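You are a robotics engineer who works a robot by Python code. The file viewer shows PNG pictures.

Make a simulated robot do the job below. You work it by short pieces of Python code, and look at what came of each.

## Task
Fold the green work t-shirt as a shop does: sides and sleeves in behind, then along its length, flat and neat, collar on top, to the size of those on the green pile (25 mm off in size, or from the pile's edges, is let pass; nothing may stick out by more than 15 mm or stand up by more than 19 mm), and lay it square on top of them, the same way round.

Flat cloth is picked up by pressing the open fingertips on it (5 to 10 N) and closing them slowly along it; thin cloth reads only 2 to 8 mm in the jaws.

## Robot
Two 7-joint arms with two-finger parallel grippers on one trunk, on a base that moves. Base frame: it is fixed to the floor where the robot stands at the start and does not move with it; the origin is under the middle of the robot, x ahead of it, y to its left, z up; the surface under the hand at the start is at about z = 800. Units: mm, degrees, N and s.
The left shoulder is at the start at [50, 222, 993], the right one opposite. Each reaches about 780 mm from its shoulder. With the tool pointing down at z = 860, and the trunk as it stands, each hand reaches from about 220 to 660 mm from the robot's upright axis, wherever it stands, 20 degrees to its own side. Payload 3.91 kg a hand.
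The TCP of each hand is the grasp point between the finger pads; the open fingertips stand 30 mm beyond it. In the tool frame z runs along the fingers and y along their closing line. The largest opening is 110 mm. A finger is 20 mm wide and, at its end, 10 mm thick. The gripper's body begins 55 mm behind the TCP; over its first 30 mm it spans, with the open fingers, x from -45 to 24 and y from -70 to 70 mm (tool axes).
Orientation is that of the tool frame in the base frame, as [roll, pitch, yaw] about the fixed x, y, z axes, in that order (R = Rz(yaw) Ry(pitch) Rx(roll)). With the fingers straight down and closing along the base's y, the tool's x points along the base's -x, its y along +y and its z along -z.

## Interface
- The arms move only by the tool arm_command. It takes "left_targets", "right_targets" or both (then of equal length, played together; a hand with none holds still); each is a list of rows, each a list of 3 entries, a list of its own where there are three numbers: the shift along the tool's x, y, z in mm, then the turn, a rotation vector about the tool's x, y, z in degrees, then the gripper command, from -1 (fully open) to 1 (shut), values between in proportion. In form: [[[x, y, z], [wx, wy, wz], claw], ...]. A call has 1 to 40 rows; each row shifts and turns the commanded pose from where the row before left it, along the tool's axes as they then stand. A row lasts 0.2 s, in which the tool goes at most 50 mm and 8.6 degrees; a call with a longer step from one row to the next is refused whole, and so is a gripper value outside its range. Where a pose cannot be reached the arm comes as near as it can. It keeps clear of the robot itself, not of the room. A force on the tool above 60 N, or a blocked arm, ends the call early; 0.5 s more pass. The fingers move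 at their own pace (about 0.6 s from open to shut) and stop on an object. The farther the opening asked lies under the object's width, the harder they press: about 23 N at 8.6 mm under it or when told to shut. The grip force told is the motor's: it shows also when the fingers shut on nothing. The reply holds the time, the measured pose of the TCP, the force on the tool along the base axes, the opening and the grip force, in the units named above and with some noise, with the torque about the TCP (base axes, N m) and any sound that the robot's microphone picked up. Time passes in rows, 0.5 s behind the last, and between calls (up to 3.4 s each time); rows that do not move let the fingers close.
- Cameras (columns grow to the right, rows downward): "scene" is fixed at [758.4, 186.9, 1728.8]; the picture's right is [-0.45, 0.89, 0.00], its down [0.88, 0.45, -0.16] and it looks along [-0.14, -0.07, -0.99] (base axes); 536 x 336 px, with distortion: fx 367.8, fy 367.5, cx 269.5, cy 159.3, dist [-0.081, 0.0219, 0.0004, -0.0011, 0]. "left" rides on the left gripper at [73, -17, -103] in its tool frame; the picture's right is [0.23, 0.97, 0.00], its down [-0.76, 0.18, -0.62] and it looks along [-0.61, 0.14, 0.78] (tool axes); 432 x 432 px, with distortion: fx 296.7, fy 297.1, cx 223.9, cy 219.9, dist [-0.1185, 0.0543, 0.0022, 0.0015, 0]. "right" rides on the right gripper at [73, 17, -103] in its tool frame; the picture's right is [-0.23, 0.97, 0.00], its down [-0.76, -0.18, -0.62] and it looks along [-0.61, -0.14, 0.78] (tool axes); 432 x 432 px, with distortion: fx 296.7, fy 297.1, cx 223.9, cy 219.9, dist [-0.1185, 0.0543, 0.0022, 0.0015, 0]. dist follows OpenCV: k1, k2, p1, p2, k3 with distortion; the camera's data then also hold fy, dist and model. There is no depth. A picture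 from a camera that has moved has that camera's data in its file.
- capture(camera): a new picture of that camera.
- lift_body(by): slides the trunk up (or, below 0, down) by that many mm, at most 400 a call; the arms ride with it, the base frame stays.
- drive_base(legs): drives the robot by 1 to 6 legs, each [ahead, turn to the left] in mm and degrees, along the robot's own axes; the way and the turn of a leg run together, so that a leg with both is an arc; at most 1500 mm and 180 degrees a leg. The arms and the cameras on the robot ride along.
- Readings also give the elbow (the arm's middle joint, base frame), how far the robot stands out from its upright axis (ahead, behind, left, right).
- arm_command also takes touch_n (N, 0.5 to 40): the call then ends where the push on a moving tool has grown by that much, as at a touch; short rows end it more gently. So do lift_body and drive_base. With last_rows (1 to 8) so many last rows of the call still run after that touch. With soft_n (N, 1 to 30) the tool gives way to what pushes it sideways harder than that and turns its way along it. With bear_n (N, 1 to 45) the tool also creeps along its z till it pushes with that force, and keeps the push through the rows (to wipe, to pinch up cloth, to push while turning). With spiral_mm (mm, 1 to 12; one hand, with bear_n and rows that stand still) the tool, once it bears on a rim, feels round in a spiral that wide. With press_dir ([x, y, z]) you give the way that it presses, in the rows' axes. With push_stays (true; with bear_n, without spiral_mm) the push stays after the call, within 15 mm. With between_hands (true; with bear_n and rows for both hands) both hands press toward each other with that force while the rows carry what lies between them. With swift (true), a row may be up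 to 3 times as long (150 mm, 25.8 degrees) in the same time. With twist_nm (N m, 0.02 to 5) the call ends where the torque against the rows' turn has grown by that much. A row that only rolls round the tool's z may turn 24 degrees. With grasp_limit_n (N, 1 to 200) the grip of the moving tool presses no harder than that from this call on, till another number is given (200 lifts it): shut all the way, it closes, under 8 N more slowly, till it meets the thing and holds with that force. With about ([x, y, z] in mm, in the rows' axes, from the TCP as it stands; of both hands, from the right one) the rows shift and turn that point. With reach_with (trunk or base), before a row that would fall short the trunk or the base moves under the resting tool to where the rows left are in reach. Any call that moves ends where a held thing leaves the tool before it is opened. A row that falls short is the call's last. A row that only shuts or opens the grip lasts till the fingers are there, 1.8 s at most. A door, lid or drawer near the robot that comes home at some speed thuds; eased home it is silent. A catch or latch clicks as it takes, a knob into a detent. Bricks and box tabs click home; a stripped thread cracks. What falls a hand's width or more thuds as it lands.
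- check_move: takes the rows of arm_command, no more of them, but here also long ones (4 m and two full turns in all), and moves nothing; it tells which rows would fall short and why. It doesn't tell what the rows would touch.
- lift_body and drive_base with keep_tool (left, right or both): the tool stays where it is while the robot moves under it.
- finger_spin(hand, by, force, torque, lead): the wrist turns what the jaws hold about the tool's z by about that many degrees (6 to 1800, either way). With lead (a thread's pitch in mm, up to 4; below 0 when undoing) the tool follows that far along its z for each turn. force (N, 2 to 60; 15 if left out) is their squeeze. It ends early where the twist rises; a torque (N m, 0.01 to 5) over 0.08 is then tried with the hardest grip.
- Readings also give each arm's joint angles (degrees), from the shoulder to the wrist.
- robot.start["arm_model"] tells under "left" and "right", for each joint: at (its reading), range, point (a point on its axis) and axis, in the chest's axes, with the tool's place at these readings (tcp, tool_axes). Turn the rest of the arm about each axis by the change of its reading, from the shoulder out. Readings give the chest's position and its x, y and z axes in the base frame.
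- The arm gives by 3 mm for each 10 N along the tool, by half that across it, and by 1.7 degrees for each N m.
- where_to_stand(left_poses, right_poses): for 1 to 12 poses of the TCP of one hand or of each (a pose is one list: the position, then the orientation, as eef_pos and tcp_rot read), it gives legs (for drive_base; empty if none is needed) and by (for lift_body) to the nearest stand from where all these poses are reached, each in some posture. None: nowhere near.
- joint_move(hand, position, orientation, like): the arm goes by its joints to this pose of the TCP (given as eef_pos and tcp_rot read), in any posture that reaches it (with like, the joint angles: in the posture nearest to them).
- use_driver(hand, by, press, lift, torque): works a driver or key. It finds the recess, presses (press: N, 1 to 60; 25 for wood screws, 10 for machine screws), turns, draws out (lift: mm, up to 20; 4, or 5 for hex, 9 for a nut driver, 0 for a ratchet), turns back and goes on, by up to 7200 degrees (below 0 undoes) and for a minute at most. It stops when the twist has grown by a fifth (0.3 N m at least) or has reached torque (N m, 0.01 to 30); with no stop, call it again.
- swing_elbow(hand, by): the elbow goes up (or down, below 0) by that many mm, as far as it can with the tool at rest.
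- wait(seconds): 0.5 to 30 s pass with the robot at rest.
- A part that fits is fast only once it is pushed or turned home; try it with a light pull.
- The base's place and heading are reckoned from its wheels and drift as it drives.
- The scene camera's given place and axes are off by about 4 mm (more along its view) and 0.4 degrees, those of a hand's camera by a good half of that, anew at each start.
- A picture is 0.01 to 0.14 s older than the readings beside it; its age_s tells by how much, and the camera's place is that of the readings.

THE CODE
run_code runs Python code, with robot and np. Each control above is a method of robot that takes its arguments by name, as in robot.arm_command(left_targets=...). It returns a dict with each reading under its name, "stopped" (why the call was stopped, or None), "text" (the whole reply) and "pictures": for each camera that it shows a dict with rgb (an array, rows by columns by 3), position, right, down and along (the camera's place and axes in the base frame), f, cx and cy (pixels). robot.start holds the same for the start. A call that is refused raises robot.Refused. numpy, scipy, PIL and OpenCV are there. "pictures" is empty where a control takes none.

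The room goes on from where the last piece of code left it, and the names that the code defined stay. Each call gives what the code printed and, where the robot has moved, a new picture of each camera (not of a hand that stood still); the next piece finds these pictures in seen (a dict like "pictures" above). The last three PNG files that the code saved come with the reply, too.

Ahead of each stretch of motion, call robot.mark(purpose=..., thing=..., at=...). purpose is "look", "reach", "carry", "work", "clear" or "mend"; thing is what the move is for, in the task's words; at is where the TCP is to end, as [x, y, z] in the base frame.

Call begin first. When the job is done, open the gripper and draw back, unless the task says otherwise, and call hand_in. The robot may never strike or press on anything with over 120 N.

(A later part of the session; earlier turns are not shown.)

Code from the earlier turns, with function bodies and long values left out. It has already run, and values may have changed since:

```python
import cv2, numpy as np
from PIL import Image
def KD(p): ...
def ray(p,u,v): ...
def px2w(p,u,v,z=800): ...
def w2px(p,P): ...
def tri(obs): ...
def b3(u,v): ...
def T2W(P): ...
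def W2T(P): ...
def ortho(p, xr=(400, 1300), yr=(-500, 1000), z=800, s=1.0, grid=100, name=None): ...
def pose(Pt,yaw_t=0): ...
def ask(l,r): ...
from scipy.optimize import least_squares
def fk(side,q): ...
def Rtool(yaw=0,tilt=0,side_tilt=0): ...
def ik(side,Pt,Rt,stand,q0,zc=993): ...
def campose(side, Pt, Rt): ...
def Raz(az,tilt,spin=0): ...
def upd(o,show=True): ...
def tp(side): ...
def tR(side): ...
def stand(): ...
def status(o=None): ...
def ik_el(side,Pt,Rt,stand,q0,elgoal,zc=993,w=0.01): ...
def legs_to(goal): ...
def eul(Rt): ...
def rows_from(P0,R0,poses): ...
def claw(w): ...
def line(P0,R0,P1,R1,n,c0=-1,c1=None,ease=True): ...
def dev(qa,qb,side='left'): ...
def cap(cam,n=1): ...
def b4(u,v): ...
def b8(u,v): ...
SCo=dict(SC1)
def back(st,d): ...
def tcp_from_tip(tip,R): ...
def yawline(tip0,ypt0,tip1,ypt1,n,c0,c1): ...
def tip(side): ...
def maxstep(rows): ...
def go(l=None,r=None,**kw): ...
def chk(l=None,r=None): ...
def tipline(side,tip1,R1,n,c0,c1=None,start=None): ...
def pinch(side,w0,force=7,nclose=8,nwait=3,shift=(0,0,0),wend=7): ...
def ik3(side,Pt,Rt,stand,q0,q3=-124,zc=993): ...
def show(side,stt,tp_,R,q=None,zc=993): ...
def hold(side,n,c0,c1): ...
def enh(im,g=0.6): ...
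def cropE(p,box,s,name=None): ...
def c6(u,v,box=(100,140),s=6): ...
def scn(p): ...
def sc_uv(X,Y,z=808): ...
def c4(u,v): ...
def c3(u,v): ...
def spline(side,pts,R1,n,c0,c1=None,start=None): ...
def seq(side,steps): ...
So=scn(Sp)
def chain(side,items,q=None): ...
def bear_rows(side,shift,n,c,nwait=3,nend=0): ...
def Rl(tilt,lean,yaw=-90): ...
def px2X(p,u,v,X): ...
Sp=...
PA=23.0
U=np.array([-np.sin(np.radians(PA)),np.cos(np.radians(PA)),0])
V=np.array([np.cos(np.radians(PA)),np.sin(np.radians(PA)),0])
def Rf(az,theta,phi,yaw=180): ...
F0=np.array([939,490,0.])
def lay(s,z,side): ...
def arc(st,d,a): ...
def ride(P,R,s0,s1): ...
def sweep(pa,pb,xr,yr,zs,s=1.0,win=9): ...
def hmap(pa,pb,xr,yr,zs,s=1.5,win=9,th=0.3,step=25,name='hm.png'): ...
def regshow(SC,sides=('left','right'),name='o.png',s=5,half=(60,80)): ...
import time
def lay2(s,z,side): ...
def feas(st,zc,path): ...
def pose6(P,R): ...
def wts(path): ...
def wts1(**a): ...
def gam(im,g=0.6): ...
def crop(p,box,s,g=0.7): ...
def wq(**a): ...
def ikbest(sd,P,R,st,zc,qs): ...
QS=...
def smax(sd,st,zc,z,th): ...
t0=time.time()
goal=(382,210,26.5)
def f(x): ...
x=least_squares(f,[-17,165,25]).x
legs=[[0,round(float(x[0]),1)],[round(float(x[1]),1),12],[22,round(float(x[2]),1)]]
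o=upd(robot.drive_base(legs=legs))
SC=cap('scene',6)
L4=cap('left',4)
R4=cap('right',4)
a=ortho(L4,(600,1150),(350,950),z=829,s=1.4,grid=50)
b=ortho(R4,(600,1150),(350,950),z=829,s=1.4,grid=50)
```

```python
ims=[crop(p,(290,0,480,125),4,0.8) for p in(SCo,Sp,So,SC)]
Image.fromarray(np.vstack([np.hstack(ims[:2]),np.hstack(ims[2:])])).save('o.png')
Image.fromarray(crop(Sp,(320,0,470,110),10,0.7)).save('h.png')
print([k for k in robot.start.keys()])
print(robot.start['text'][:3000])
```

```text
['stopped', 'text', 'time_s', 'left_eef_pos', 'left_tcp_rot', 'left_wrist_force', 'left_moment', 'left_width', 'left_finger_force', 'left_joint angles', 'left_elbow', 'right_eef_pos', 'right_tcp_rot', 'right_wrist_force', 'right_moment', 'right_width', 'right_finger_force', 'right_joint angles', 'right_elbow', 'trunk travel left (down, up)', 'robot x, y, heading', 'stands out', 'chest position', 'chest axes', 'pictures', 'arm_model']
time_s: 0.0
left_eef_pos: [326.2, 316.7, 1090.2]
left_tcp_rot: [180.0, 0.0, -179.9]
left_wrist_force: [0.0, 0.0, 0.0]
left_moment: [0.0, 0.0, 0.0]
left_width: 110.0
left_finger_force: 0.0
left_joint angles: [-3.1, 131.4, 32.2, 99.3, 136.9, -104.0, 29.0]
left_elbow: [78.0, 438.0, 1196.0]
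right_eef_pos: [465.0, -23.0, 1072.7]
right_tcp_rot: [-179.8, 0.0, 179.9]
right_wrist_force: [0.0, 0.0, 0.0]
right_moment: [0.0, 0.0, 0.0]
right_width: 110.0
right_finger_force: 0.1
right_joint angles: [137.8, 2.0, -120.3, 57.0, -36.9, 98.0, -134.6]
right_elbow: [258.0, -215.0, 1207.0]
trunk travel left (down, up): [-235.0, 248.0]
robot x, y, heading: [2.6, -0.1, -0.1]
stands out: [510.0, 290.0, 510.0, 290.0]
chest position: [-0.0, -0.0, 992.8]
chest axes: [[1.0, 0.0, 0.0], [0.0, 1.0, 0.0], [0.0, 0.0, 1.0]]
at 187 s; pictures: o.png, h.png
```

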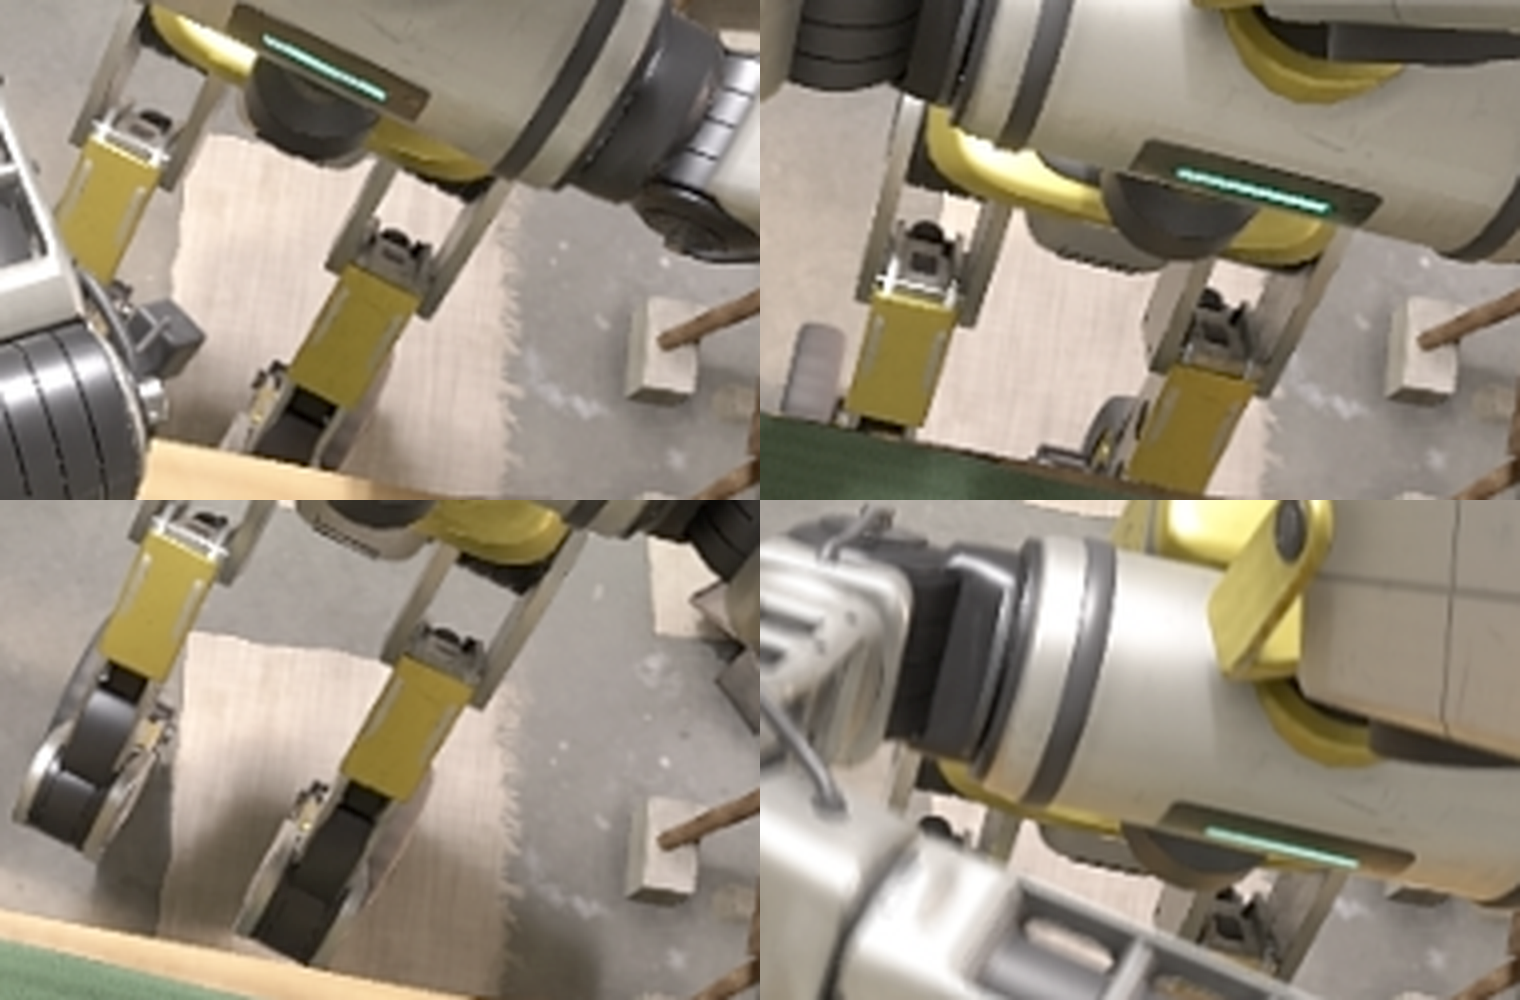

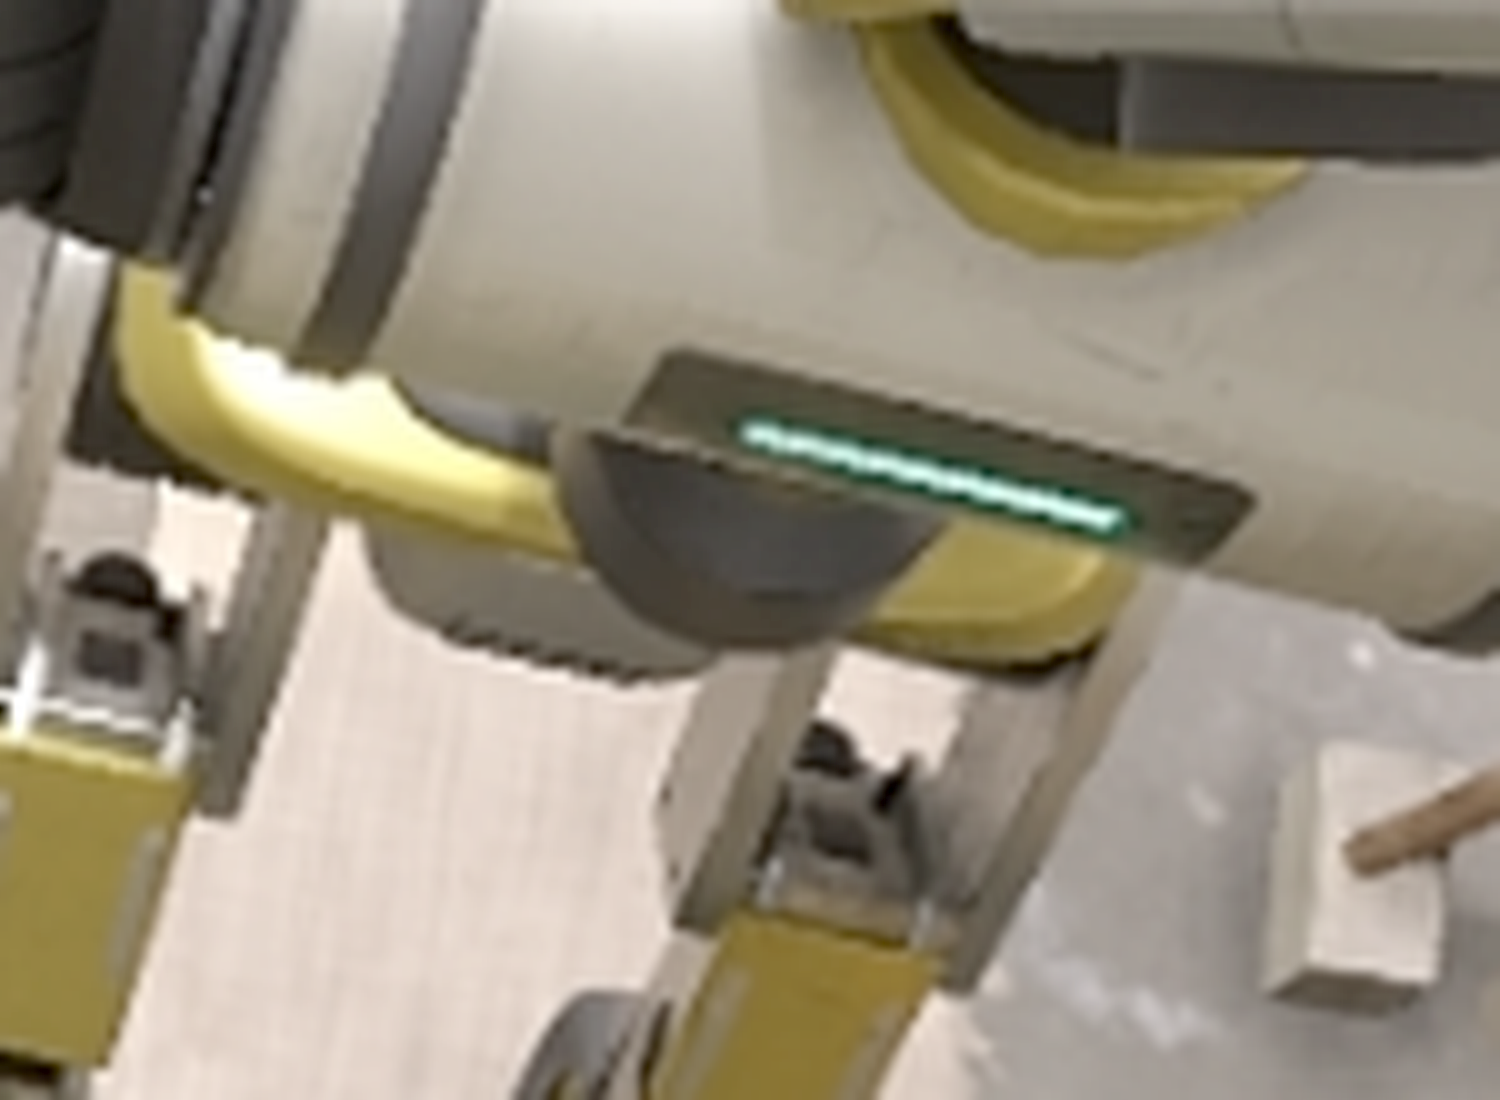

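```python
def wq2(path,dv=0):
    a={sd+'_poses':[pose6(lay2(s,z,sd)+V*dv,Rf(PA,th,30)) for s,z,th in path] for sd in('left','right')}
    return wq(**a)
for s,z,th in((340,1120,82),(320,1120,82),(300,1120,82),(280,1100,80),(260,1080,75),(230,1050,70),(200,1000,60),(150,950,50),(28,850,45)):
    print(s,z,th,wq2([(s,z,th)]),wq2([(s,z,th)],-15))
# probes that need a left turn: right hand far to the left, at several heights
for z in(900,1100,1300,1450):
    print(z,[wq(right_poses=[pose6([X,Y,z],Raz(70,80,180))]) for X,Y in((750,720),(750,780),(800,800),(850,800))])
```

```text
340 1120 82 None None
320 1120 82 None None
300 1120 82 None None
280 1100 80 None None
260 1080 75 None None
230 1050 70 None None
200 1000 60 None None
150 950 50 None None
28 850 45 None (366, 203, -1, -100.0)
900 [(291, 204, 59, -200.0), (291, 204, 89, 0.0), (291, 204, 89, 0.0), (291, 204, 89, 0.0)]
1100 [(291, 204, 89, 0.0), (291, 204, 89, 0.0), (291, 204, 89, 0.0), (291, 204, 89, 0.0)]
1300 [(291, 204, 89, 0.0), (291, 204, 89, 0.0), (291, 204, 89, 100.0), (291, 204, 89, 100.0)]
1450 [(291, 204, 89, 100.0), (291, 204, 89, 100.0), (757, 1172, -1, 100.0), (757, 1172, -1, 100.0)]
at 189 s; pictures: scene
```

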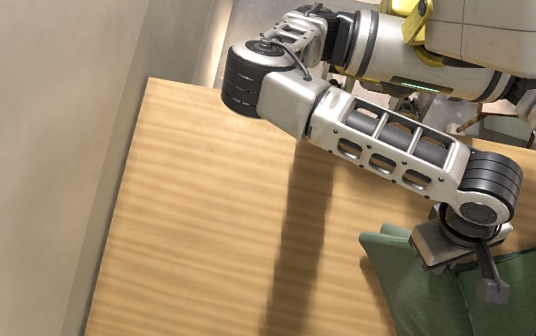

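```python
for z in(900,1073,1250):
    print('R',z,[wq(right_poses=[pose6([X,Y,z],Raz(az,88,sp))]) for X,Y,az,sp in((1150,0,0,180),(1200,0,0,180),(1230,0,0,180),(1260,0,0,180),(1200,0,0,90),(1240,0,0,90))])
for z in(900,1073,1250):
    print('L',z,[wq(left_poses=[pose6([X,Y,z],Raz(az,88,sp))]) for X,Y,az,sp in((1150,400,0,180),(1200,400,0,180),(1230,400,0,180),(1260,400,0,180),(1200,400,0,90),(1240,400,0,90))])
```

```text
R 900 [(366, 203, 14, -200.0), (363, 53, 29, -200.0), (363, 53, 29, -200.0), (363, 53, 29, -200.0), (363, 53, 29, -200.0), (363, 53, 29, -200.0)]
R 1073 [(366, 203, -1, 0.0), (287, -21, 89, 0.0), (287, -21, 89, 0.0), (287, -21, 89, 0.0), (287, -21, 89, 0.0), (287, -21, 89, 0.0)]
R 1250 [(366, 203, -1, 100.0), (287, -21, 89, 100.0), (287, -21, 89, 100.0), (287, -21, 89, 100.0), (287, -21, 89, 100.0), (287, -21, 89, 100.0)]
L 900 [(366, 203, -16, -200.0), (366, 203, -16, -200.0), (366, 203, -16, -200.0), (291, 204, -61, -200.0), (366, 203, -16, -200.0), (366, 203, -16, -200.0)]
L 1073 [(366, 203, -1, 0.0), (366, 203, -16, -200.0), None, None, (366, 203, -16, -200.0), None]
L 1250 [(366, 203, -1, 100.0), (291, 204, -91, 100.0), None, None, (291, 204, -91, 100.0), None]
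at 189 s; pictures: scene
```

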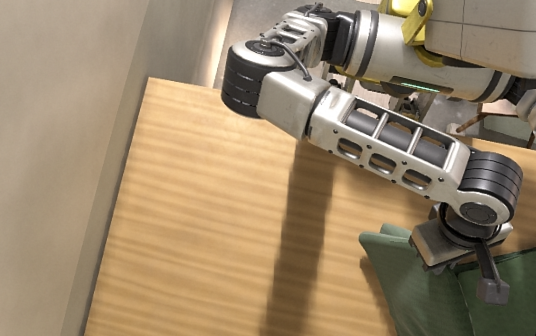

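```python
def Xmax(h): 
    a=np.radians(abs(h));return 463-97*np.cos(a)-165*np.sin(a)-6
for sd in('left','right'):
    p,r,pts=fk(sd,np.array([90,0,-112,3,0,0,0.]));print([np.round(x) for x in pts],p.round())
def layv(s,z,v): return F0+U*s+V*v+[0,0,z]
def err(sd,st,zc,s,z,v,th,ph): return ikbest(sd,layv(s,z,v),Rf(PA,th,ph),st,zc,QS[sd])[1]
t0=time.time()
for h in(15,20,25,30):
    st=(Xmax(h),216,h);print('h',h,np.round(st))
    print('  L',[(ph,[int(err('left',st,1120,330,1125,109,th,ph)) for th in(60,80,100)]) for ph in(30,40,50,60)])
    print('  R',[(ph,[int(err('right',st,1120,330,1125,-95,th,ph)) for th in(60,80,100)]) for ph in(0,15,30,45)])
print(time.time()-t0)
```

```text
[array([ 50., 158.,   0.]), array([ 50., 222.,   0.]), array([139., 222.,  -0.]), array([348., 204.,  -8.]), array([441., 218.,  -2.]), array([636., 208.,  -6.]), array([691., 205.,  -7.])] [826. 199. -10.]
[array([  50., -158.,    0.]), array([  50., -222.,    0.]), array([ 139., -222.,   -0.]), array([ 348., -204.,   -7.]), array([ 441., -218.,   -2.]), array([ 636., -208.,   -6.]), array([ 691., -206.,   -7.])] [ 826. -199.   -9.]
h 15 [321. 216.  15.]
  L [(30, [20, 14, 12]), (40, [0, 0, 0]), (50, [0, 0, 0]), (60, [0, 0, 0])]
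  R [(0, [101, 83, 83]), (15, [80, 61, 61]), (30, [70, 52, 52]), (45, [75, 61, 71])]
h 20 [309. 216.  20.]
  L [(30, [40, 35, 34]), (40, [16, 11, 9]), (50, [0, 0, 0]), (60, [0, 0, 0])]
  R [(0, [81, 63, 63]), (15, [57, 37, 36]), (30, [45, 25, 25]), (45, [49, 33, 50])]
h 25 [299. 216.  25.]
  L [(30, [61, 57, 56]), (40, [37, 32, 31]), (50, [14, 10, 8]), (60, [0, 0, 0])]
  R [(0, [63, 45, 45]), (15, [36, 15, 15]), (30, [21, 0, 0]), (45, [23, 6, 36])]
h 30 [290. 216.  30.]
  L [(30, [82, 79, 78]), (40, [58, 54, 54]), (50, [36, 32, 31]), (60, [16, 13, 12])]
  R [(0, [47, 39, 30]), (15, [18, 0, 0]), (30, [0, 0, 0]), (45, [0, 0, 29])]
5.009674549102783
at 189 s; pictures: none, as the robot has not moved
```

```python
QS['left']+=[np.array([88,5,-112,40,55,-85,-130.])];QS['right']+=[np.array([95,-5,-112,75,-100,25,85.])]
pts=[(325,1125,80),(260,1070,72),(200,1010,65),(150,960,58),(100,910,50),(60,872,45),(25,850,42)]
for st in((303,218,23),(303,218,14),(303,218,5),(320,217,10),(335,217,3),(303,218,-4),(345,214,-3)):
    print(st)
    print('  L52',[int(err('left',st,1100,s,z,109,th,52)) for s,z,th in pts],' L40',[int(err('left',st,1100,s,z,109,th,40)) for s,z,th in pts],' L30',[int(err('left',st,1100,s,z,109,th,30)) for s,z,th in pts],' R',[int(err('right',st,1100,s,z,-95,th,30)) for s,z,th in pts])
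```

```text
(303, 218, 23)
  L52 [0, 0, 7, 18, 33, 47, 61]  L40 [26, 27, 35, 46, 59, 72, 84]  L30 [51, 53, 61, 71, 83, 94, 105]  R [4, 0, 0, 0, 0, 0, 0]
(303, 218, 14)
  L52 [0, 0, 0, 0, 4, 19, 32]  L40 [3, 0, 8, 19, 31, 44, 56]  L30 [26, 26, 34, 44, 55, 67, 78]  R [55, 7, 0, 0, 0, 0, 0]
(303, 218, 5)
  L52 [0, 0, 0, 0, 0, 0, 4]  L40 [0, 0, 0, 0, 4, 16, 28]  L30 [6, 2, 8, 18, 29, 40, 51]  R [107, 58, 19, 0, 0, 0, 0]
(320, 217, 10)
  L52 [0, 0, 0, 0, 0, 0, 6]  L40 [0, 0, 0, 0, 6, 18, 30]  L30 [7, 4, 10, 20, 31, 42, 53]  R [77, 26, 0, 0, 0, 0, 0]
(335, 217, 3)
  L52 [0, 0, 0, 0, 0, 0, 0]  L40 [0, 0, 0, 0, 0, 0, 0]  L30 [0, 0, 0, 0, 0, 10, 21]  R [116, 64, 22, 0, 0, 0, 0]
(303, 218, -4)
  L52 [0, 0, 0, 0, 0, 0, 0]  L40 [0, 0, 0, 0, 0, 0, 2]  L30 [0, 0, 0, 0, 3, 14, 25]  R [159, 110, 69, 42, 23, 10, 0]
(345, 214, -3)
  L52 [0, 0, 0, 0, 0, 0, 0]  L40 [0, 0, 0, 0, 0, 0, 0]  L30 [0, 0, 0, 0, 0, 0, 0]  R [152, 100, 56, 27, 4, 0, 0]
at 189 s; pictures: none, as the robot has not moved
```

```python
legs=[[-105,0],[0,9],[44,14.5]]
st=stand()
for d,a in legs: st=arc(st,d,a)
print(np.round(st,1),Xmax(st[2]))
robot.mark(purpose='carry',thing='green t-shirt, to the green pile',at=T2W([720,730,1140]).round().tolist())
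o=upd(robot.drive_base(legs=legs));print(o['text'][-200:])
print(tip('left').round(1),tip('right').round(1))
SC=cap('scene',6);L4=cap('left',4);R4=cap('right',4)
a=ortho(L4,(600,1150),(350,950),z=829,s=1.4,grid=50);b=ortho(R4,(600,1150),(350,950),z=829,s=1.4,grid=50)
Image.fromarray(np.hstack([a,b])).save('h.png')
```

```text
[302.9 216.4  22.5] 304.24091900616537
stopped: None t 192.1
  left [ 799.4  571.1 1192.2] F [2.4 0.8 0.1] w 7.8 gf 14.2 elb [ 486.  547. 1236.] q [ 123.    6.  -96.   41.   86. -100. -120.]
  right [ 676.4  408.7 1193.5] F [-1.3  0.7  0.5] w 7.8 gf 21.5 elb [ 640.   55. 1288.] q [138.  15. -94.  85. -64.  80.  43.]
  stand [303.7 215.   23.1] chest [229.8, 290.6, 1073.0]
.7, 291.2, 39.3]
stands out: [620.0, 290.0, 300.0, 340.0]
chest position: [229.8, 290.6, 1073.0]
chest axes: [[0.7737, 0.6336, -0.0003], [-0.6336, 0.7737, -0.0003], [0.0, 0.0004, 1.0]]
stops so far: 2
[ 808.3  582.9 1166.1] [ 685.   420.5 1167.3]
at 193 s; pictures: scene, right, left, h.png
```

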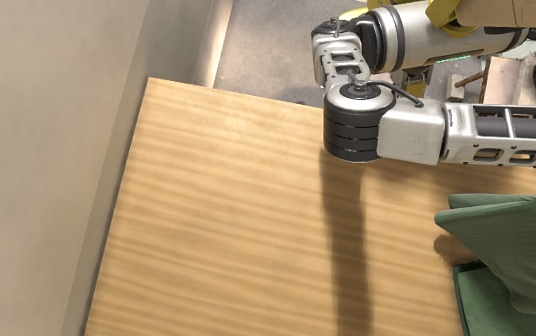

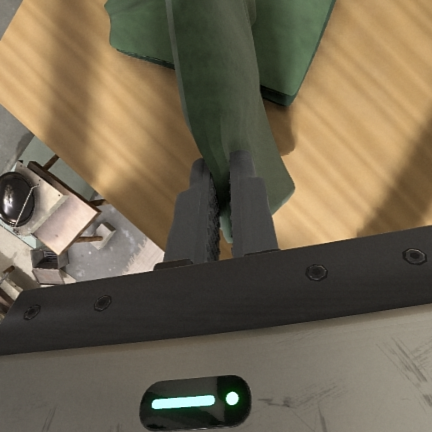

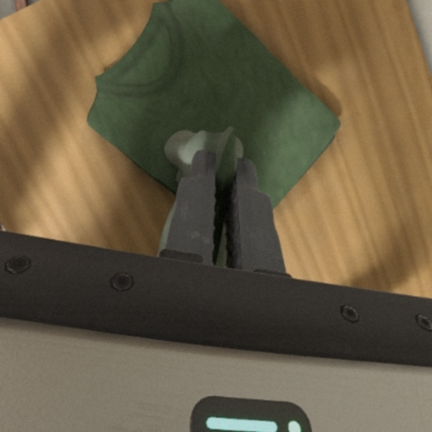

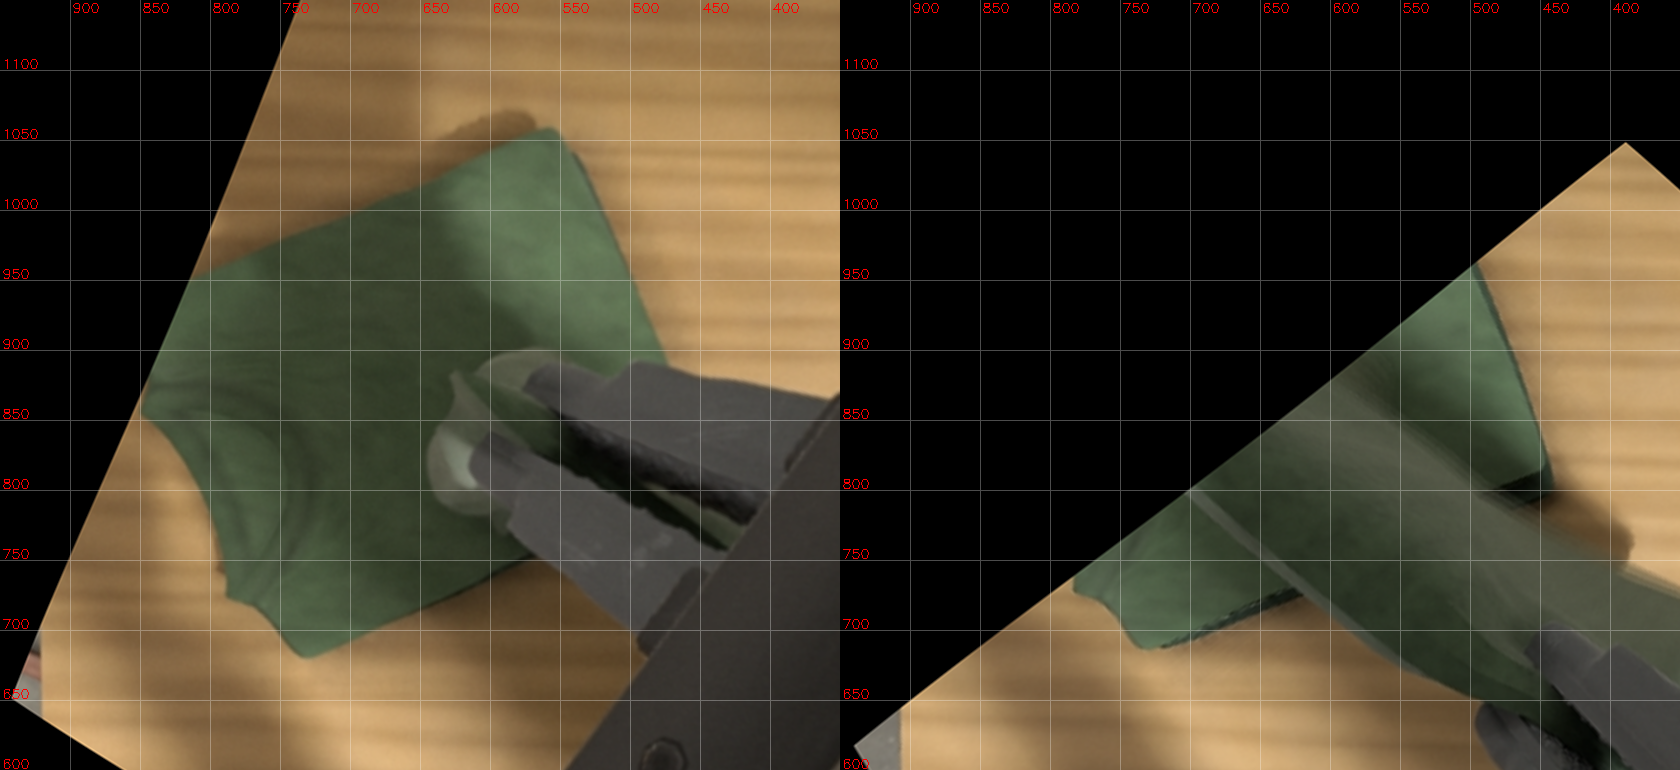

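```python
from scipy.interpolate import PchipInterpolator as PCH
F0=np.array([938.,493,0])
def sv(P): d=np.array(P)-F0;return np.array([d@U,d@V,P[2]])
def hands(k):
    s,v,z,az,th,phl,sep,dzl=k
    M=layv(s,z,v);e=np.array([np.cos(np.radians(az)),np.sin(np.radians(az)),0])
    R0=Rf(az,th,30);Rl_=Rf(az,th,phl)
    tl=M+e*sep/2+[0,0,dzl]-12*R0[:,2]+12*Rl_[:,2];tr=M-e*sep/2
    return (tl,Rl_),(tr,R0)
def path2(keys,ts,c=1):
    f=PCH(ts,np.array(keys,float));l=[];r=[]
    for t in range(1,ts[-1]+1):
        (a,A),(b,B)=hands(f(t));l.append((tcp_from_tip(a,A),A,c));r.append((tcp_from_tip(b,B),B,c))
    return l,r
d=tip('left')-tip('right');m=sv((tip('left')+tip('right'))/2);az0=np.degrees(np.arctan2(d[1],d[0]));print(m,az0,np.linalg.norm(d))
K0=[m[0],m[1],m[2],az0,0,30,np.linalg.norm(d),-1]
def plan1(s0=328,ph=52,v=3,th=84):
    keys=[K0,[190,-75,1180,38,42,34,202,-1],[300,v-8,1172,25,th-5,ph-3,197,-5],[s0,v,1148,23,th,ph,196,-6],[s0-10,v,1120,23,th-2,ph,196,-6],[268,v,1080,23,74,ph,196,-6],[208,v,1028,23,66,ph+1,196,-6]]
    return path2(keys,[0,7,13,15,16,18,22])
l,r=plan1();chk(l,r)
```

```text
[  82.7774361  -172.72391905 1166.71420298] 52.81902086442162 203.93402035404702
L (np.float64(31.0), np.float64(8.74))
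R (np.float64(30.8), np.float64(7.46))
left hand would fall short: row 2, 3, 4, 5, 6, 7, 8, 9, 10, 11, 12, 13, 14, 15, 16, 17, 18, 19, 20, 21, 22 (row 2: the arm is stretched; short by 15.0 mm and 5.0 degrees; no clear posture reaches the last pose from here; it does with the base 100.0 mm ahead and 0.0 to the left; it does with the tool turned by [8.0, -9.0, -27.0] degrees about the base axes; with reach_with the robot looks for a place from which the rows are in reach)
right hand would fall short: row 3, 15, 19, 20, 21 (row 3: the arm would meet the other arm; short by 12.0 mm and 4.0 degrees; another posture of the arm reaches the last pose; with reach_with the robot looks for a place from which the rows are in reach)
at 196 s; pictures: scene
```

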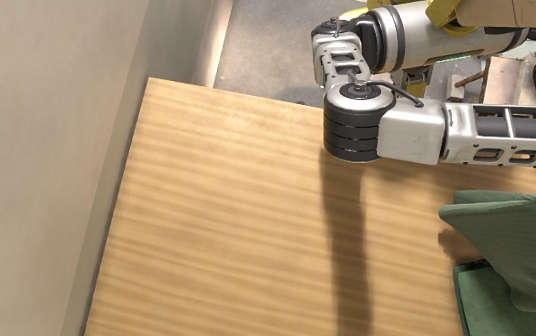

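```python
def chk1(sd,poses):
    rows=rows_from(tp(sd),tR(sd),[(tcp_from_tip(P,R),R,1) for P,R in poses])
    return robot.check_move(**{sd+'_targets':rows})['text']
for ph in(30,45,60):
    for th in(60,85):
        ps=[(layv(200,1160,10),Rf(35,th*0.8,30)),(layv(320,1150,20),Rf(PA,th,ph))]+[(layv(320,1125,v),Rf(PA,th,ph)) for v in(30,40,50,60,70,80,90,100,110,120)]
        t=chk1('left',ps);print('L',ph,th,t[:150])
for th in(70,85,100):
    ps=[(layv(150,1160,-200),Rf(35,th*0.6,30))]+[(layv(s,1125,-97),Rf(PA,th,30)) for s in(260,280,290,300,310,320,330,340,350)]
    t=chk1('right',ps);print('R',th,t[:170])
```

```text
L 30 60 left hand would fall short: row 1, 2, 3, 4, 5, 6, 7, 8, 9, 10, 11, 12 (row 1: the arm is stretched; short by 83.0 mm and 38.0 degrees; no clear postur
L 30 85 left hand would fall short: row 1, 2, 4, 5, 6, 7, 8, 9, 10, 11, 12 (row 1: the arm is stretched; short by 88.0 mm and 55.0 degrees; no clear posture r
L 45 60 left hand would fall short: row 1, 2, 8, 9, 10, 11, 12 (row 1: the arm is stretched; short by 83.0 mm and 38.0 degrees; no clear posture reaches the l
L 45 85 left hand would fall short: row 1, 2, 9, 10, 11, 12 (row 1: the arm is stretched; short by 88.0 mm and 55.0 degrees; no clear posture reaches the last
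L 60 60 left hand would fall short: row 1, 2, 12 (row 1: the arm is stretched; short by 83.0 mm and 38.0 degrees; another posture of the arm reaches the last 
L 60 85 left hand would fall short: row 1, 2 (row 1: the arm is stretched; short by 88.0 mm and 55.0 degrees; another posture of the arm reaches the last pose
R 70 right hand would fall short: row 6, 7, 8, 9, 10 (row 6: joint 2 at its end (1 is at the shoulder); short by 3.0 mm and 0.0 degrees; no clear posture reaches the last pose
R 85 right hand would fall short: row 8, 9, 10 (row 8: joint 2 at its end (1 is at the shoulder); short by 4.0 mm and 0.0 degrees; no clear posture reaches the last pose from 
R 100 right hand would fall short: row 8, 9, 10 (row 8: joint 2 at its end (1 is at the shoulder); short by 5.0 mm and 0.0 degrees; no clear posture reaches the last pose from
at 196 s; pictures: scene
```

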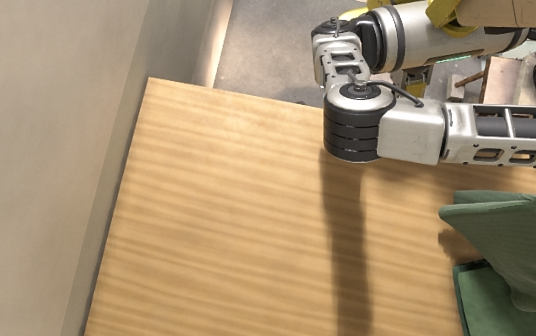

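```python
import re
def emu(P,R,st): return ride(P,R,st,stand())
def chk2(st,keys,verbose=False):
    ls=[];rs=[]
    for k in keys:
        (a,A),(b,B)=hands(k);a,A=emu(a,A,st);b,B=emu(b,B,st)
        ls.append((tcp_from_tip(a,A),A,1));rs.append((tcp_from_tip(b,B),B,1))
    t=robot.check_move(left_targets=rows_from(tp('left'),tR('left'),ls),right_targets=rows_from(tp('right'),tR('right'),rs))['text']
    if verbose: print(t)
    out={}
    for sd in('left','right'):
        m=re.search(sd+r' hand would fall short: row ([\d, ]+) \(row \d+: ([^;]*); short by ([\d.]+)',t)
        out[sd[0]]=(m.group(1),m.group(2)[:28],m.group(3)) if m else None
    return out
def K(s,z,th,v=4,az=23): return [s,v,z,az,th,30,204,0]
for st in((352,214,1),(338,217,8),(326,218,14)):
    for th in(25,45):
        for z in(1150,1040):
            keys=[K(-40,1150,th*0.6,-40),K(0,z,th,-20)]+[K(s,z,th) for s in(0,50,100,130,160,190,220,250)]
            print(st,th,z,chk2(st,keys))
```

```text
(352, 214, 1) 25 1150 {'l': ('1, 2, 3, 4, 5, 10', 'the arm would meet the other', '32.0'), 'r': ('1, 2, 4, 5, 6, 7, 8, 9, 10', 'the arm would meet the other', '48.0')}
(352, 214, 1) 25 1040 {'l': ('1, 2, 3', 'the arm would meet the other', '32.0'), 'r': ('1, 5, 6, 7, 8, 9, 10', 'the arm would meet the other', '48.0')}
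(352, 214, 1) 45 1150 {'l': ('1, 2, 3, 4, 5', 'the arm would meet the other', '54.0'), 'r': ('1, 6, 7, 8, 9, 10', 'the arm would meet the other', '60.0')}
(352, 214, 1) 45 1040 {'l': ('1, 2, 3', 'the arm would meet the other', '54.0'), 'r': ('1, 7, 8, 9, 10', 'the arm would meet the other', '60.0')}
(338, 217, 8) 25 1150 {'l': ('1, 2, 3, 4, 5, 6, 7, 8, 9, 10', 'the arm is stretched', '65.0'), 'r': ('1, 5, 6, 7, 8, 9, 10', 'the arm would meet the other', '54.0')}
(338, 217, 8) 25 1040 {'l': ('1, 2, 3, 4, 5, 6', 'the arm is stretched', '65.0'), 'r': ('1, 4, 5, 6, 7, 8, 9, 10', 'the arm would meet the other', '54.0')}
(338, 217, 8) 45 1150 {'l': ('1, 2, 3, 4, 5, 6, 7, 8, 9, 10', 'the arm is stretched', '72.0'), 'r': ('1, 7, 8, 9, 10', 'the arm would meet the other', '55.0')}
(338, 217, 8) 45 1040 {'l': ('1, 2, 3, 4, 5, 6', 'the arm is stretched', '72.0'), 'r': ('1, 5, 6, 8, 9, 10', 'the arm would meet the other', '55.0')}
(326, 218, 14) 25 1150 {'l': ('1, 2, 3, 4, 5, 6, 7, 8, 9, 10', 'the arm is stretched', '99.0'), 'r': ('1, 2, 4, 5, 6, 7, 8, 9, 10', 'the arm would meet the other', '23.0')}
(326, 218, 14) 25 1040 {'l': ('1, 2, 3, 4, 5, 6, 7, 8, 9, 10', 'the arm is stretched', '99.0'), 'r': ('1, 5, 6, 7, 8, 9, 10', 'the arm would meet the other', '23.0')}
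(326, 218, 14) 45 1150 {'l': ('1, 2, 3, 4, 5, 6, 7, 8, 9, 10', 'the arm is stretched', '106.0'), 'r': ('5, 6, 7, 8, 9, 10', 'the arm would meet the other', '41.0')}
(326, 218, 14) 45 1040 {'l': ('1, 2, 3, 4, 5, 6, 7, 8, 9, 10', 'the arm is stretched', '106.0'), 'r': ('8, 9, 10', 'the arm would meet the other', '30.0')}
at 196 s; pictures: scene
```

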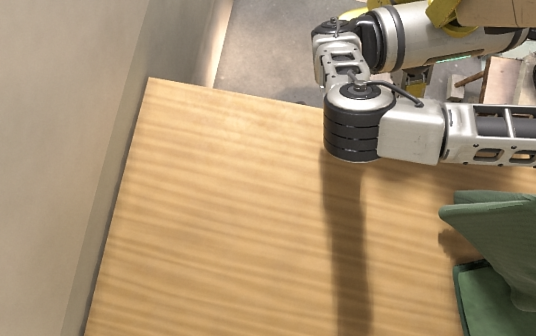

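```python
def chk3(st,ls,rs,verbose=False):
    L_=[];R_=[]
    for (a,A),(b,B) in zip(ls,rs):
        a,A=emu(a,A,st);b,B=emu(b,B,st);L_.append((tcp_from_tip(a,A),A,1));R_.append((tcp_from_tip(b,B),B,1))
    t=robot.check_move(left_targets=rows_from(tp('left'),tR('left'),L_),right_targets=rows_from(tp('right'),tR('right'),R_))['text']
    if verbose: print(t)
    out={}
    for sd in('left','right'):
        m=re.search(sd+r' hand would fall short: row ([\d, ]+) \(row \d+: ([^;]*); short by ([\d.]+)',t)
        out[sd[0]]=(m.group(1),m.group(2)[:34],m.group(3)) if m else None
    return out
def dense(keys,ts):
    f=PCH(ts,np.array(keys,float));H=[hands(f(t)) for t in range(1,ts[-1]+1)];return [h[0] for h in H],[h[1] for h in H]
def K0at(st):
    a,_=ride(tip('left'),tR('left'),stand(),st);b,_=ride(tip('right'),tR('right'),stand(),st);d=a-b;m=sv((a+b)/2)
    return [m[0],m[1],m[2],np.degrees(np.arctan2(d[1],d[0])),0,30,204,0]
for st in((304,215,-2),(304,215,-8),(325,213,-3),(280,215,-2)):
    for th in(10,25):
        keys=[K0at(st),K(95,1135,th,-287),K(50,1080,th,-287),K(-100,940,th,-287),K(-235,825,th,-287)]
        ls,rs=dense(keys,[0,8,10,15,20]);print(st,th,chk3(st,ls,rs))
```

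```text
(304, 215, -2) 10 {'l': None, 'r': ('3, 4, 5, 6, 7, 8, 9, 10, 11, 12, 13', "the arm would meet the robot's bod", '33.0')}
(304, 215, -2) 25 {'l': None, 'r': ('3, 4, 5, 6, 7, 8, 9, 10, 11', "the arm would meet the robot's bod", '44.0')}
(304, 215, -8) 10 {'l': None, 'r': ('2, 3, 4, 5, 6, 7, 8, 9, 10, 11', "the arm would meet the robot's bod", '11.0')}
(304, 215, -8) 25 {'l': None, 'r': ('3, 4, 5, 6, 7, 8, 9, 10, 11, 12', "the arm would meet the robot's bod", '42.0')}
(325, 213, -3) 10 {'l': ('12', 'the arm would meet the other arm', '20.0'), 'r': ('2, 3, 4, 5, 6, 7, 8, 9, 10, 11, 12', "the arm would meet the robot's bod", '8.0')}
(325, 213, -3) 25 {'l': ('12', 'the arm would meet the other arm', '34.0'), 'r': ('3, 4, 5, 6, 7, 8, 9, 10, 11, 12', "the arm would meet the robot's bod", '48.0')}
(280, 215, -2) 10 {'l': None, 'r': ('3, 4, 5, 6, 7, 8, 9', "the arm would meet the robot's bod", '11.0')}
(280, 215, -2) 25 {'l': None, 'r': ('4, 5, 6, 7, 8', "the arm would meet the robot's bod", '30.0')}
at 196 s; pictures: scene
```

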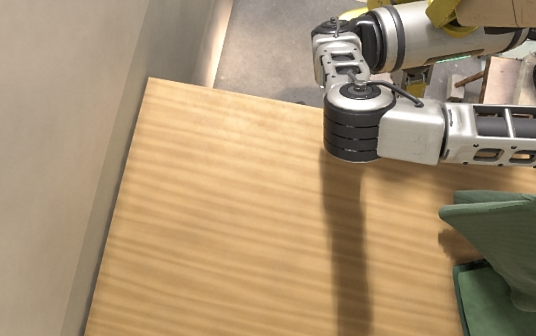

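```python
def KX(X,Y,z,az,th):
    m=sv([X,Y,z]);return [m[0],m[1],z,az,th,30,204,0]
def layplan(st,E,az,th0,th1):
    u=np.array([-np.sin(np.radians(az)),np.cos(np.radians(az))]);E=np.array(E,float)
    def k(b,z,th): p=E+u*b;return KX(p[0],p[1],z,az,th)
    keys=[K0at(st),k(5,1135,th0),k(-35,1085,th0),k(-175,945,(th0+th1)/2),k(-310,825,th1)]
    return dense(keys,[0,6,8,13,18])
for st in((304,215,-5),(320,213,-5),(304,215,-10)):
    for E,az in(((715,390),5),((735,375),5),((715,380),12),((735,365),12)):
        print(st,E,az,chk3(st,*layplan(st,E,az,10,20)))
```

```text
(304, 215, -5) (715, 390) 5 {'l': None, 'r': ('16, 17, 18', 'joint 4 at its end (1 is at the sh', '35.0')}
(304, 215, -5) (735, 375) 5 {'l': ('18', 'joint 2 at its end (1 is at the sh', '22.0'), 'r': None}
(304, 215, -5) (715, 380) 12 {'l': ('18', 'joint 2 at its end (1 is at the sh', '28.0'), 'r': ('4, 5, 6, 7', "the arm would meet the robot's bod", '16.0')}
(304, 215, -5) (735, 365) 12 {'l': ('17, 18', 'joint 2 at its end (1 is at the sh', '21.0'), 'r': None}
(320, 213, -5) (715, 390) 5 {'l': None, 'r': ('3, 4, 5, 6, 7, 8, 15, 16, 17, 18', "the arm would meet the robot's bod", '11.0')}
(320, 213, -5) (735, 375) 5 {'l': ('18', 'joint 2 at its end (1 is at the sh', '12.0'), 'r': ('4, 5, 6, 16, 17, 18', "the arm would meet the robot's bod", '6.0')}
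(320, 213, -5) (715, 380) 12 {'l': ('18', 'joint 2 at its end (1 is at the sh', '16.0'), 'r': ('3, 4, 5, 6, 7, 8, 9', "the arm would meet the robot's bod", '14.0')}
(320, 213, -5) (735, 365) 12 {'l': ('17, 18', 'joint 2 at its end (1 is at the sh', '8.0'), 'r': ('4, 5, 6', "the arm would meet the robot's bod", '19.0')}
(304, 215, -10) (715, 390) 5 {'l': None, 'r': ('6', "the arm would meet the robot's bod", '15.0')}
(304, 215, -10) (735, 375) 5 {'l': None, 'r': None}
(304, 215, -10) (715, 380) 12 {'l': None, 'r': ('4, 5, 6, 7', "the arm would meet the robot's bod", '29.0')}
(304, 215, -10) (735, 365) 12 {'l': ('18', 'joint 2 at its end (1 is at the sh', '24.0'), 'r': None}
at 196 s; pictures: scene
```

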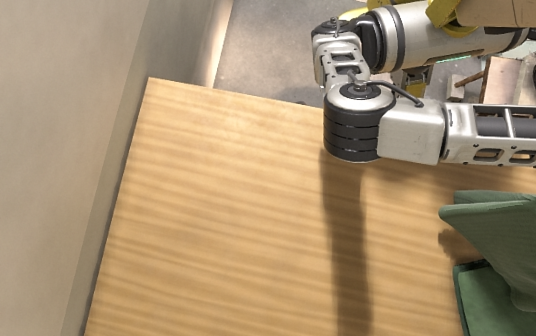

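```python
def lerp_poses(ps,ns):
    out=[]
    for (a,A),(b,B),n in zip(ps[:-1],ps[1:],ns):
        out+=[(p,R) for p,R,c in line(a,A,b,B,n,1,ease=False)]
    return out
for st in((304,215,-10),(304,215,-7),(304,215,-4),(312,214,-7)):
    ls,rs=layplan(st,(733,378),5,10,12)
    print(st,'lay',chk3(st,ls,rs))
    for ph,thr in((40,45),(40,58)):
        l2=lerp_poses([ls[-1],(np.array([850,220,900.]),Rf(5,0,35)),(np.array([834,338,815.]),Rf(5,0,ph)),(np.array([880,560,890.]),Rf(15,0,ph)),(layv(280,850,100),Rf(23,0,ph))],[2,2,3,3])
        r2=lerp_poses([rs[-1],(rs[-1][0],Rf(5,30,30)),(rs[-1][0],Rf(5,30,30)),(np.array([740,265,850.]),Rf(15,40,30)),(layv(25,850,-95),Rf(23,thr,30))],[2,2,3,3])
        print('   drag',ph,thr,chk3(st,ls+l2,rs+r2))
```

```text
(304, 215, -10) lay {'l': None, 'r': None}
   drag 40 45 {'l': None, 'r': ('28', 'joint 2 at its end (1 is at the sh', '21.0')}
   drag 40 58 {'l': None, 'r': ('28', 'joint 2 at its end (1 is at the sh', '15.0')}
(304, 215, -7) lay {'l': None, 'r': None}
   drag 40 45 {'l': None, 'r': ('28', 'joint 2 at its end (1 is at the sh', '5.0')}
   drag 40 58 {'l': None, 'r': None}
(304, 215, -4) lay {'l': None, 'r': None}
   drag 40 45 {'l': None, 'r': None}
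   drag 40 58 {'l': None, 'r': None}
(312, 214, -7) lay {'l': None, 'r': None}
   drag 40 45 {'l': None, 'r': None}
   drag 40 58 {'l': None, 'r': None}
at 196 s; pictures: scene
```

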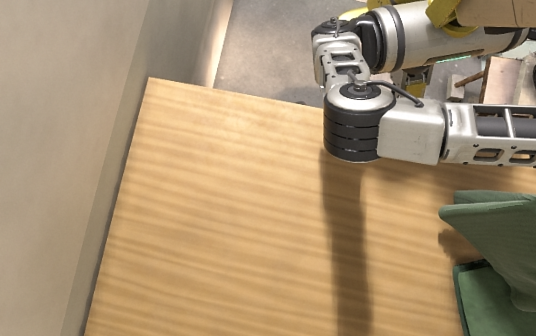

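```python
robot.mark(purpose='carry',thing='green t-shirt, to the table beside the green pile',at=T2W([620,400,1170]).round().tolist())
o=upd(robot.drive_base(legs=[[0,-26.5]]))
def hands2(k):
    X,Y,z,az,thl,thr=k;M=np.array([X,Y,z]);e=np.array([np.cos(np.radians(az)),np.sin(np.radians(az)),0])
    return (M+e*102,Rf(az,thl,30)),(M-e*102,Rf(az,thr,30))
def path3(keys,ts,c=1):
    f=PCH(ts,np.array(keys,float));l=[];r=[]
    for t in range(1,ts[-1]+1):
        (a,A),(b,B)=hands2(f(t));l.append((tcp_from_tip(a,A),A,c));r.append((tcp_from_tip(b,B),B,c))
    return l,r
def laypath(E=(735,378),az=5,thl=22,thr=35,th0=8):
    u=np.array([-np.sin(np.radians(az)),np.cos(np.radians(az))]);E=np.array(E,float)
    def k(b,z,a,c): p=E+u*b;return [p[0],p[1],z,az,a,c]
    d=tip('left')-tip('right');m=(tip('left')+tip('right'))/2
    keys=[[m[0],m[1],m[2],np.degrees(np.arctan2(d[1],d[0])),0,0],k(45,1155,th0,th0),k(22,1100,th0+2,th0+2),k(-50,1040,th0+5,th0+6),k(-190,915,thl-3,thr-10),k(-310,828,thl,thr)]
    return path3(keys,[0,8,11,15,22,29])
for thl in(28,22,16):
    l,r=laypath(thl=thl);print(thl);chk(l,r)
```

```text
stopped: None t 197.9
  left [ 907.   305.1 1192.4] F [ 2.9 -1.1  1.2] w 7.8 gf 13.7 elb [ 618.  427. 1235.] q [ 123.    6.  -96.   41.   86. -100. -120.]
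  right [ 723.4  216.7 1193.4] F [-0.1 -0.5 -1.3] w 7.8 gf 21.4 elb [ 530.  -82. 1288.] q [138.  15. -94.  86. -64.  80.  44.]
  stand [301.9 211.7  -4.2] chest [230.1, 290.5, 1073.0]
28
L (np.float64(35.1), np.float64(4.57))
R (np.float64(50.5), np.float64(4.69))
left hand would fall short: row 27, 28, 29 (row 27: joint 2 at its end (1 is at the shoulder); short by 16.0 mm and 0.0 degrees; no clear posture reaches the last pose from here; it does with the base 200.0 mm ahead and 0.0 to the left and the trunk moved by -150.0; it does with the tool turned by [-12.0, -19.0, -19.0] degrees about the base axes; with reach_with the robot looks for a place from which the rows are in reach)
right hand would fall short: row 7, 8 (row 7: the arm would meet the robot's body; short by 11.0 mm and 1.0 degrees; another posture of the arm reaches the last pose; with reach_with the robot looks for a place from which the rows are in reach)
22
L (np.float64(35.1), np.float64(4.57))
R (np.float64(50.5), np.float64(4.69))
left hand would fall short: row 28, 29 (row 28: joint 2 at its end (1 is at the shoulder); short by 14.0 mm and 0.0 degrees; no clear posture reaches the last pose from here; it does with the base 100.0 mm ahead and 0.0 to the left; it does with the tool turned by [-6.0, -11.0, -9.0] degrees about the base axes; with reach_with the robot looks for a place from which the rows are in reach)
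right hand would fall short: row 7, 8 (row 7: the arm would meet the robot's body; short by 11.0 mm and 1.0 degrees; another posture of the arm reaches the last pose; with reach_with the robot looks for a place from which the rows are in reach)
16
L (np.float64(35.1), np.float64(4.57))
R (np.float64(50.5), np.float64(4.69))
left hand would fall short: row 29 (row 29: joint 2 at its end (1 is at the shoulder); short by 9.0 mm and 0.0 degrees; no clear posture reaches the last pose from here; it does with the base 100.0 mm ahead and 0.0 to the left; it does with the tool turned by [-5.0, -11.0, -8.0] degrees about the base axes; with reach_with the robot looks for a place from which the rows are in reach)
right hand would fall short: row 7, 8 (row 7: the arm would meet the robot's body; short by 11.0 mm and 1.0 degrees; another posture of the arm reaches the last pose; with reach_with the robot looks for a place from which the rows are in reach)
at 198 s; pictures: scene, right, left
```

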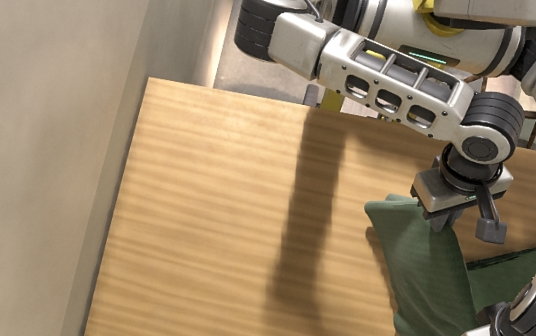

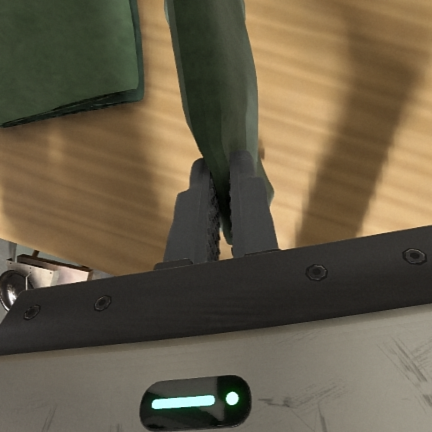

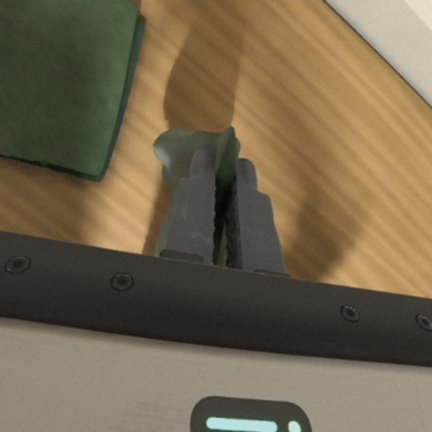

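```python
def laypath(E=(735,378),az=5,thl=22,thr=35,th0=8,z0=1150):
    u=np.array([-np.sin(np.radians(az)),np.cos(np.radians(az))]);E=np.array(E,float)
    def k(b,z,a,c): p=E+u*b;return [p[0],p[1],z,az,a,c]
    d=tip('left')-tip('right');m=(tip('left')+tip('right'))/2
    keys=[[m[0],m[1],m[2],np.degrees(np.arctan2(d[1],d[0])),0,0],k(45,z0,th0,th0),k(22,1100,th0+2,th0+2),k(-50,1040,th0+5,th0+6),k(-190,915,thl-2,thr-10),k(-308,828,thl,thr)]
    return path3(keys,[0,10,13,17,24,31])
for E,az,thl,th0 in(((742,385),0,20,8),((745,385),0,16,5),((745,390),-3,20,8)):
    l,r=laypath(E,az,thl,35,th0);print(E,az,thl);chk(l,r)
```

```text
(742, 385) 0 20
L (np.float64(28.9), np.float64(4.6))
R (np.float64(44.6), np.float64(4.73))
left hand would fall short: row 31 (row 31: joint 2 at its end (1 is at the shoulder); short by 4.0 mm and 0.0 degrees; the last pose is in reach with the trunk moved by -50.0 mm; with reach_with the robot looks for a place from which the rows are in reach)
right hand would fall short: row 7, 8, 9 (row 7: the arm would meet the robot's body; short by 16.0 mm and 2.0 degrees; the last pose is in reach with the trunk moved by 50.0 mm; with reach_with the robot looks for a place from which the rows are in reach)
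(745, 385) 0 16
L (np.float64(28.9), np.float64(4.54))
R (np.float64(44.6), np.float64(4.7))
right hand would fall short: row 6, 7, 8, 9 (row 6: the arm would meet the robot's body; short by 8.0 mm and 1.0 degrees; the last pose is in reach with the trunk moved by 50.0 mm; with reach_with the robot looks for a place from which the rows are in reach)
(745, 390) -3 20
L (np.float64(28.4), np.float64(5.1))
R (np.float64(45.9), np.float64(5.24))
right hand would fall short: row 6, 7, 8 (row 6: the arm would meet the robot's body; short by 19.0 mm and 3.0 degrees; the last pose is in reach with the trunk moved by 50.0 mm; with reach_with the robot looks for a place from which the rows are in reach)
at 201 s; pictures: scene
```

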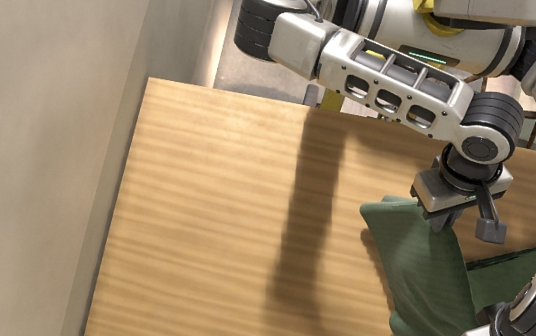

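```python
def laypath(E=(735,378),az=5,thl=22,thr=35,th0=8,thr0=8,z0=1150,b0=45):
    u=np.array([-np.sin(np.radians(az)),np.cos(np.radians(az))]);E=np.array(E,float)
    def k(b,z,a,c,daz=0,dx=0): p=E+u*b;return [p[0]+dx,p[1],z,az+daz,a,c]
    d=tip('left')-tip('right');m=(tip('left')+tip('right'))/2
    keys=[[m[0],m[1],m[2],np.degrees(np.arctan2(d[1],d[0])),0,0],k(-15,1160,th0*.7,thr0*.7,9,32),k(b0,z0,th0,thr0,1,3),k(22,1100,th0+2,thr0+2),k(-50,1040,th0+5,thr0+6),k(-190,915,thl-2,max(thr0+8,thr-10)),k(-308,828,thl,thr)]
    return path3(keys,[0,5,9,12,16,23,30])
for E,az,thl,thr0,z0 in(((745,385),0,16,8,1145),((745,385),0,16,22,1145),((750,388),0,15,15,1140),((748,386),2,14,22,1140)):
    l,r=laypath(E,az,thl,35,8,thr0,z0);print(E,az,thl,thr0);chk(l,r)
```

```text
(745, 385) 0 16 8
L (np.float64(28.2), np.float64(4.26))
R (np.float64(33.5), np.float64(4.38))
right hand would fall short: row 8, 9 (row 8: the arm would meet the robot's body; short by 17.0 mm and 2.0 degrees; the last pose is in reach with the trunk moved by 50.0 mm; with reach_with the robot looks for a place from which the rows are in reach)
(745, 385) 0 16 22
L (np.float64(28.2), np.float64(4.26))
R (np.float64(32.4), np.float64(5.46))
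right hand would fall short: row 24, 25, 26, 27, 28, 29, 30 (row 24: joint 4 at its end (1 is at the shoulder); short by 6.0 mm and 0.0 degrees; the last pose is in reach with the trunk moved by 50.0 mm; with reach_with the robot looks for a place from which the rows are in reach)
(750, 388) 0 15 15
L (np.float64(28.1), np.float64(4.26))
R (np.float64(33.1), np.float64(4.8))
right hand would fall short: row 26, 27, 28, 29 (row 26: joint 4 at its end (1 is at the shoulder); short by 18.0 mm and 1.0 degrees; another posture of the arm reaches the last pose; with reach_with the robot looks for a place from which the rows are in reach)
(748, 386) 2 14 22
L (np.float64(28.0), np.float64(3.7))
R (np.float64(30.9), np.float64(5.02))
every row is in reach
at 201 s; pictures: scene
```

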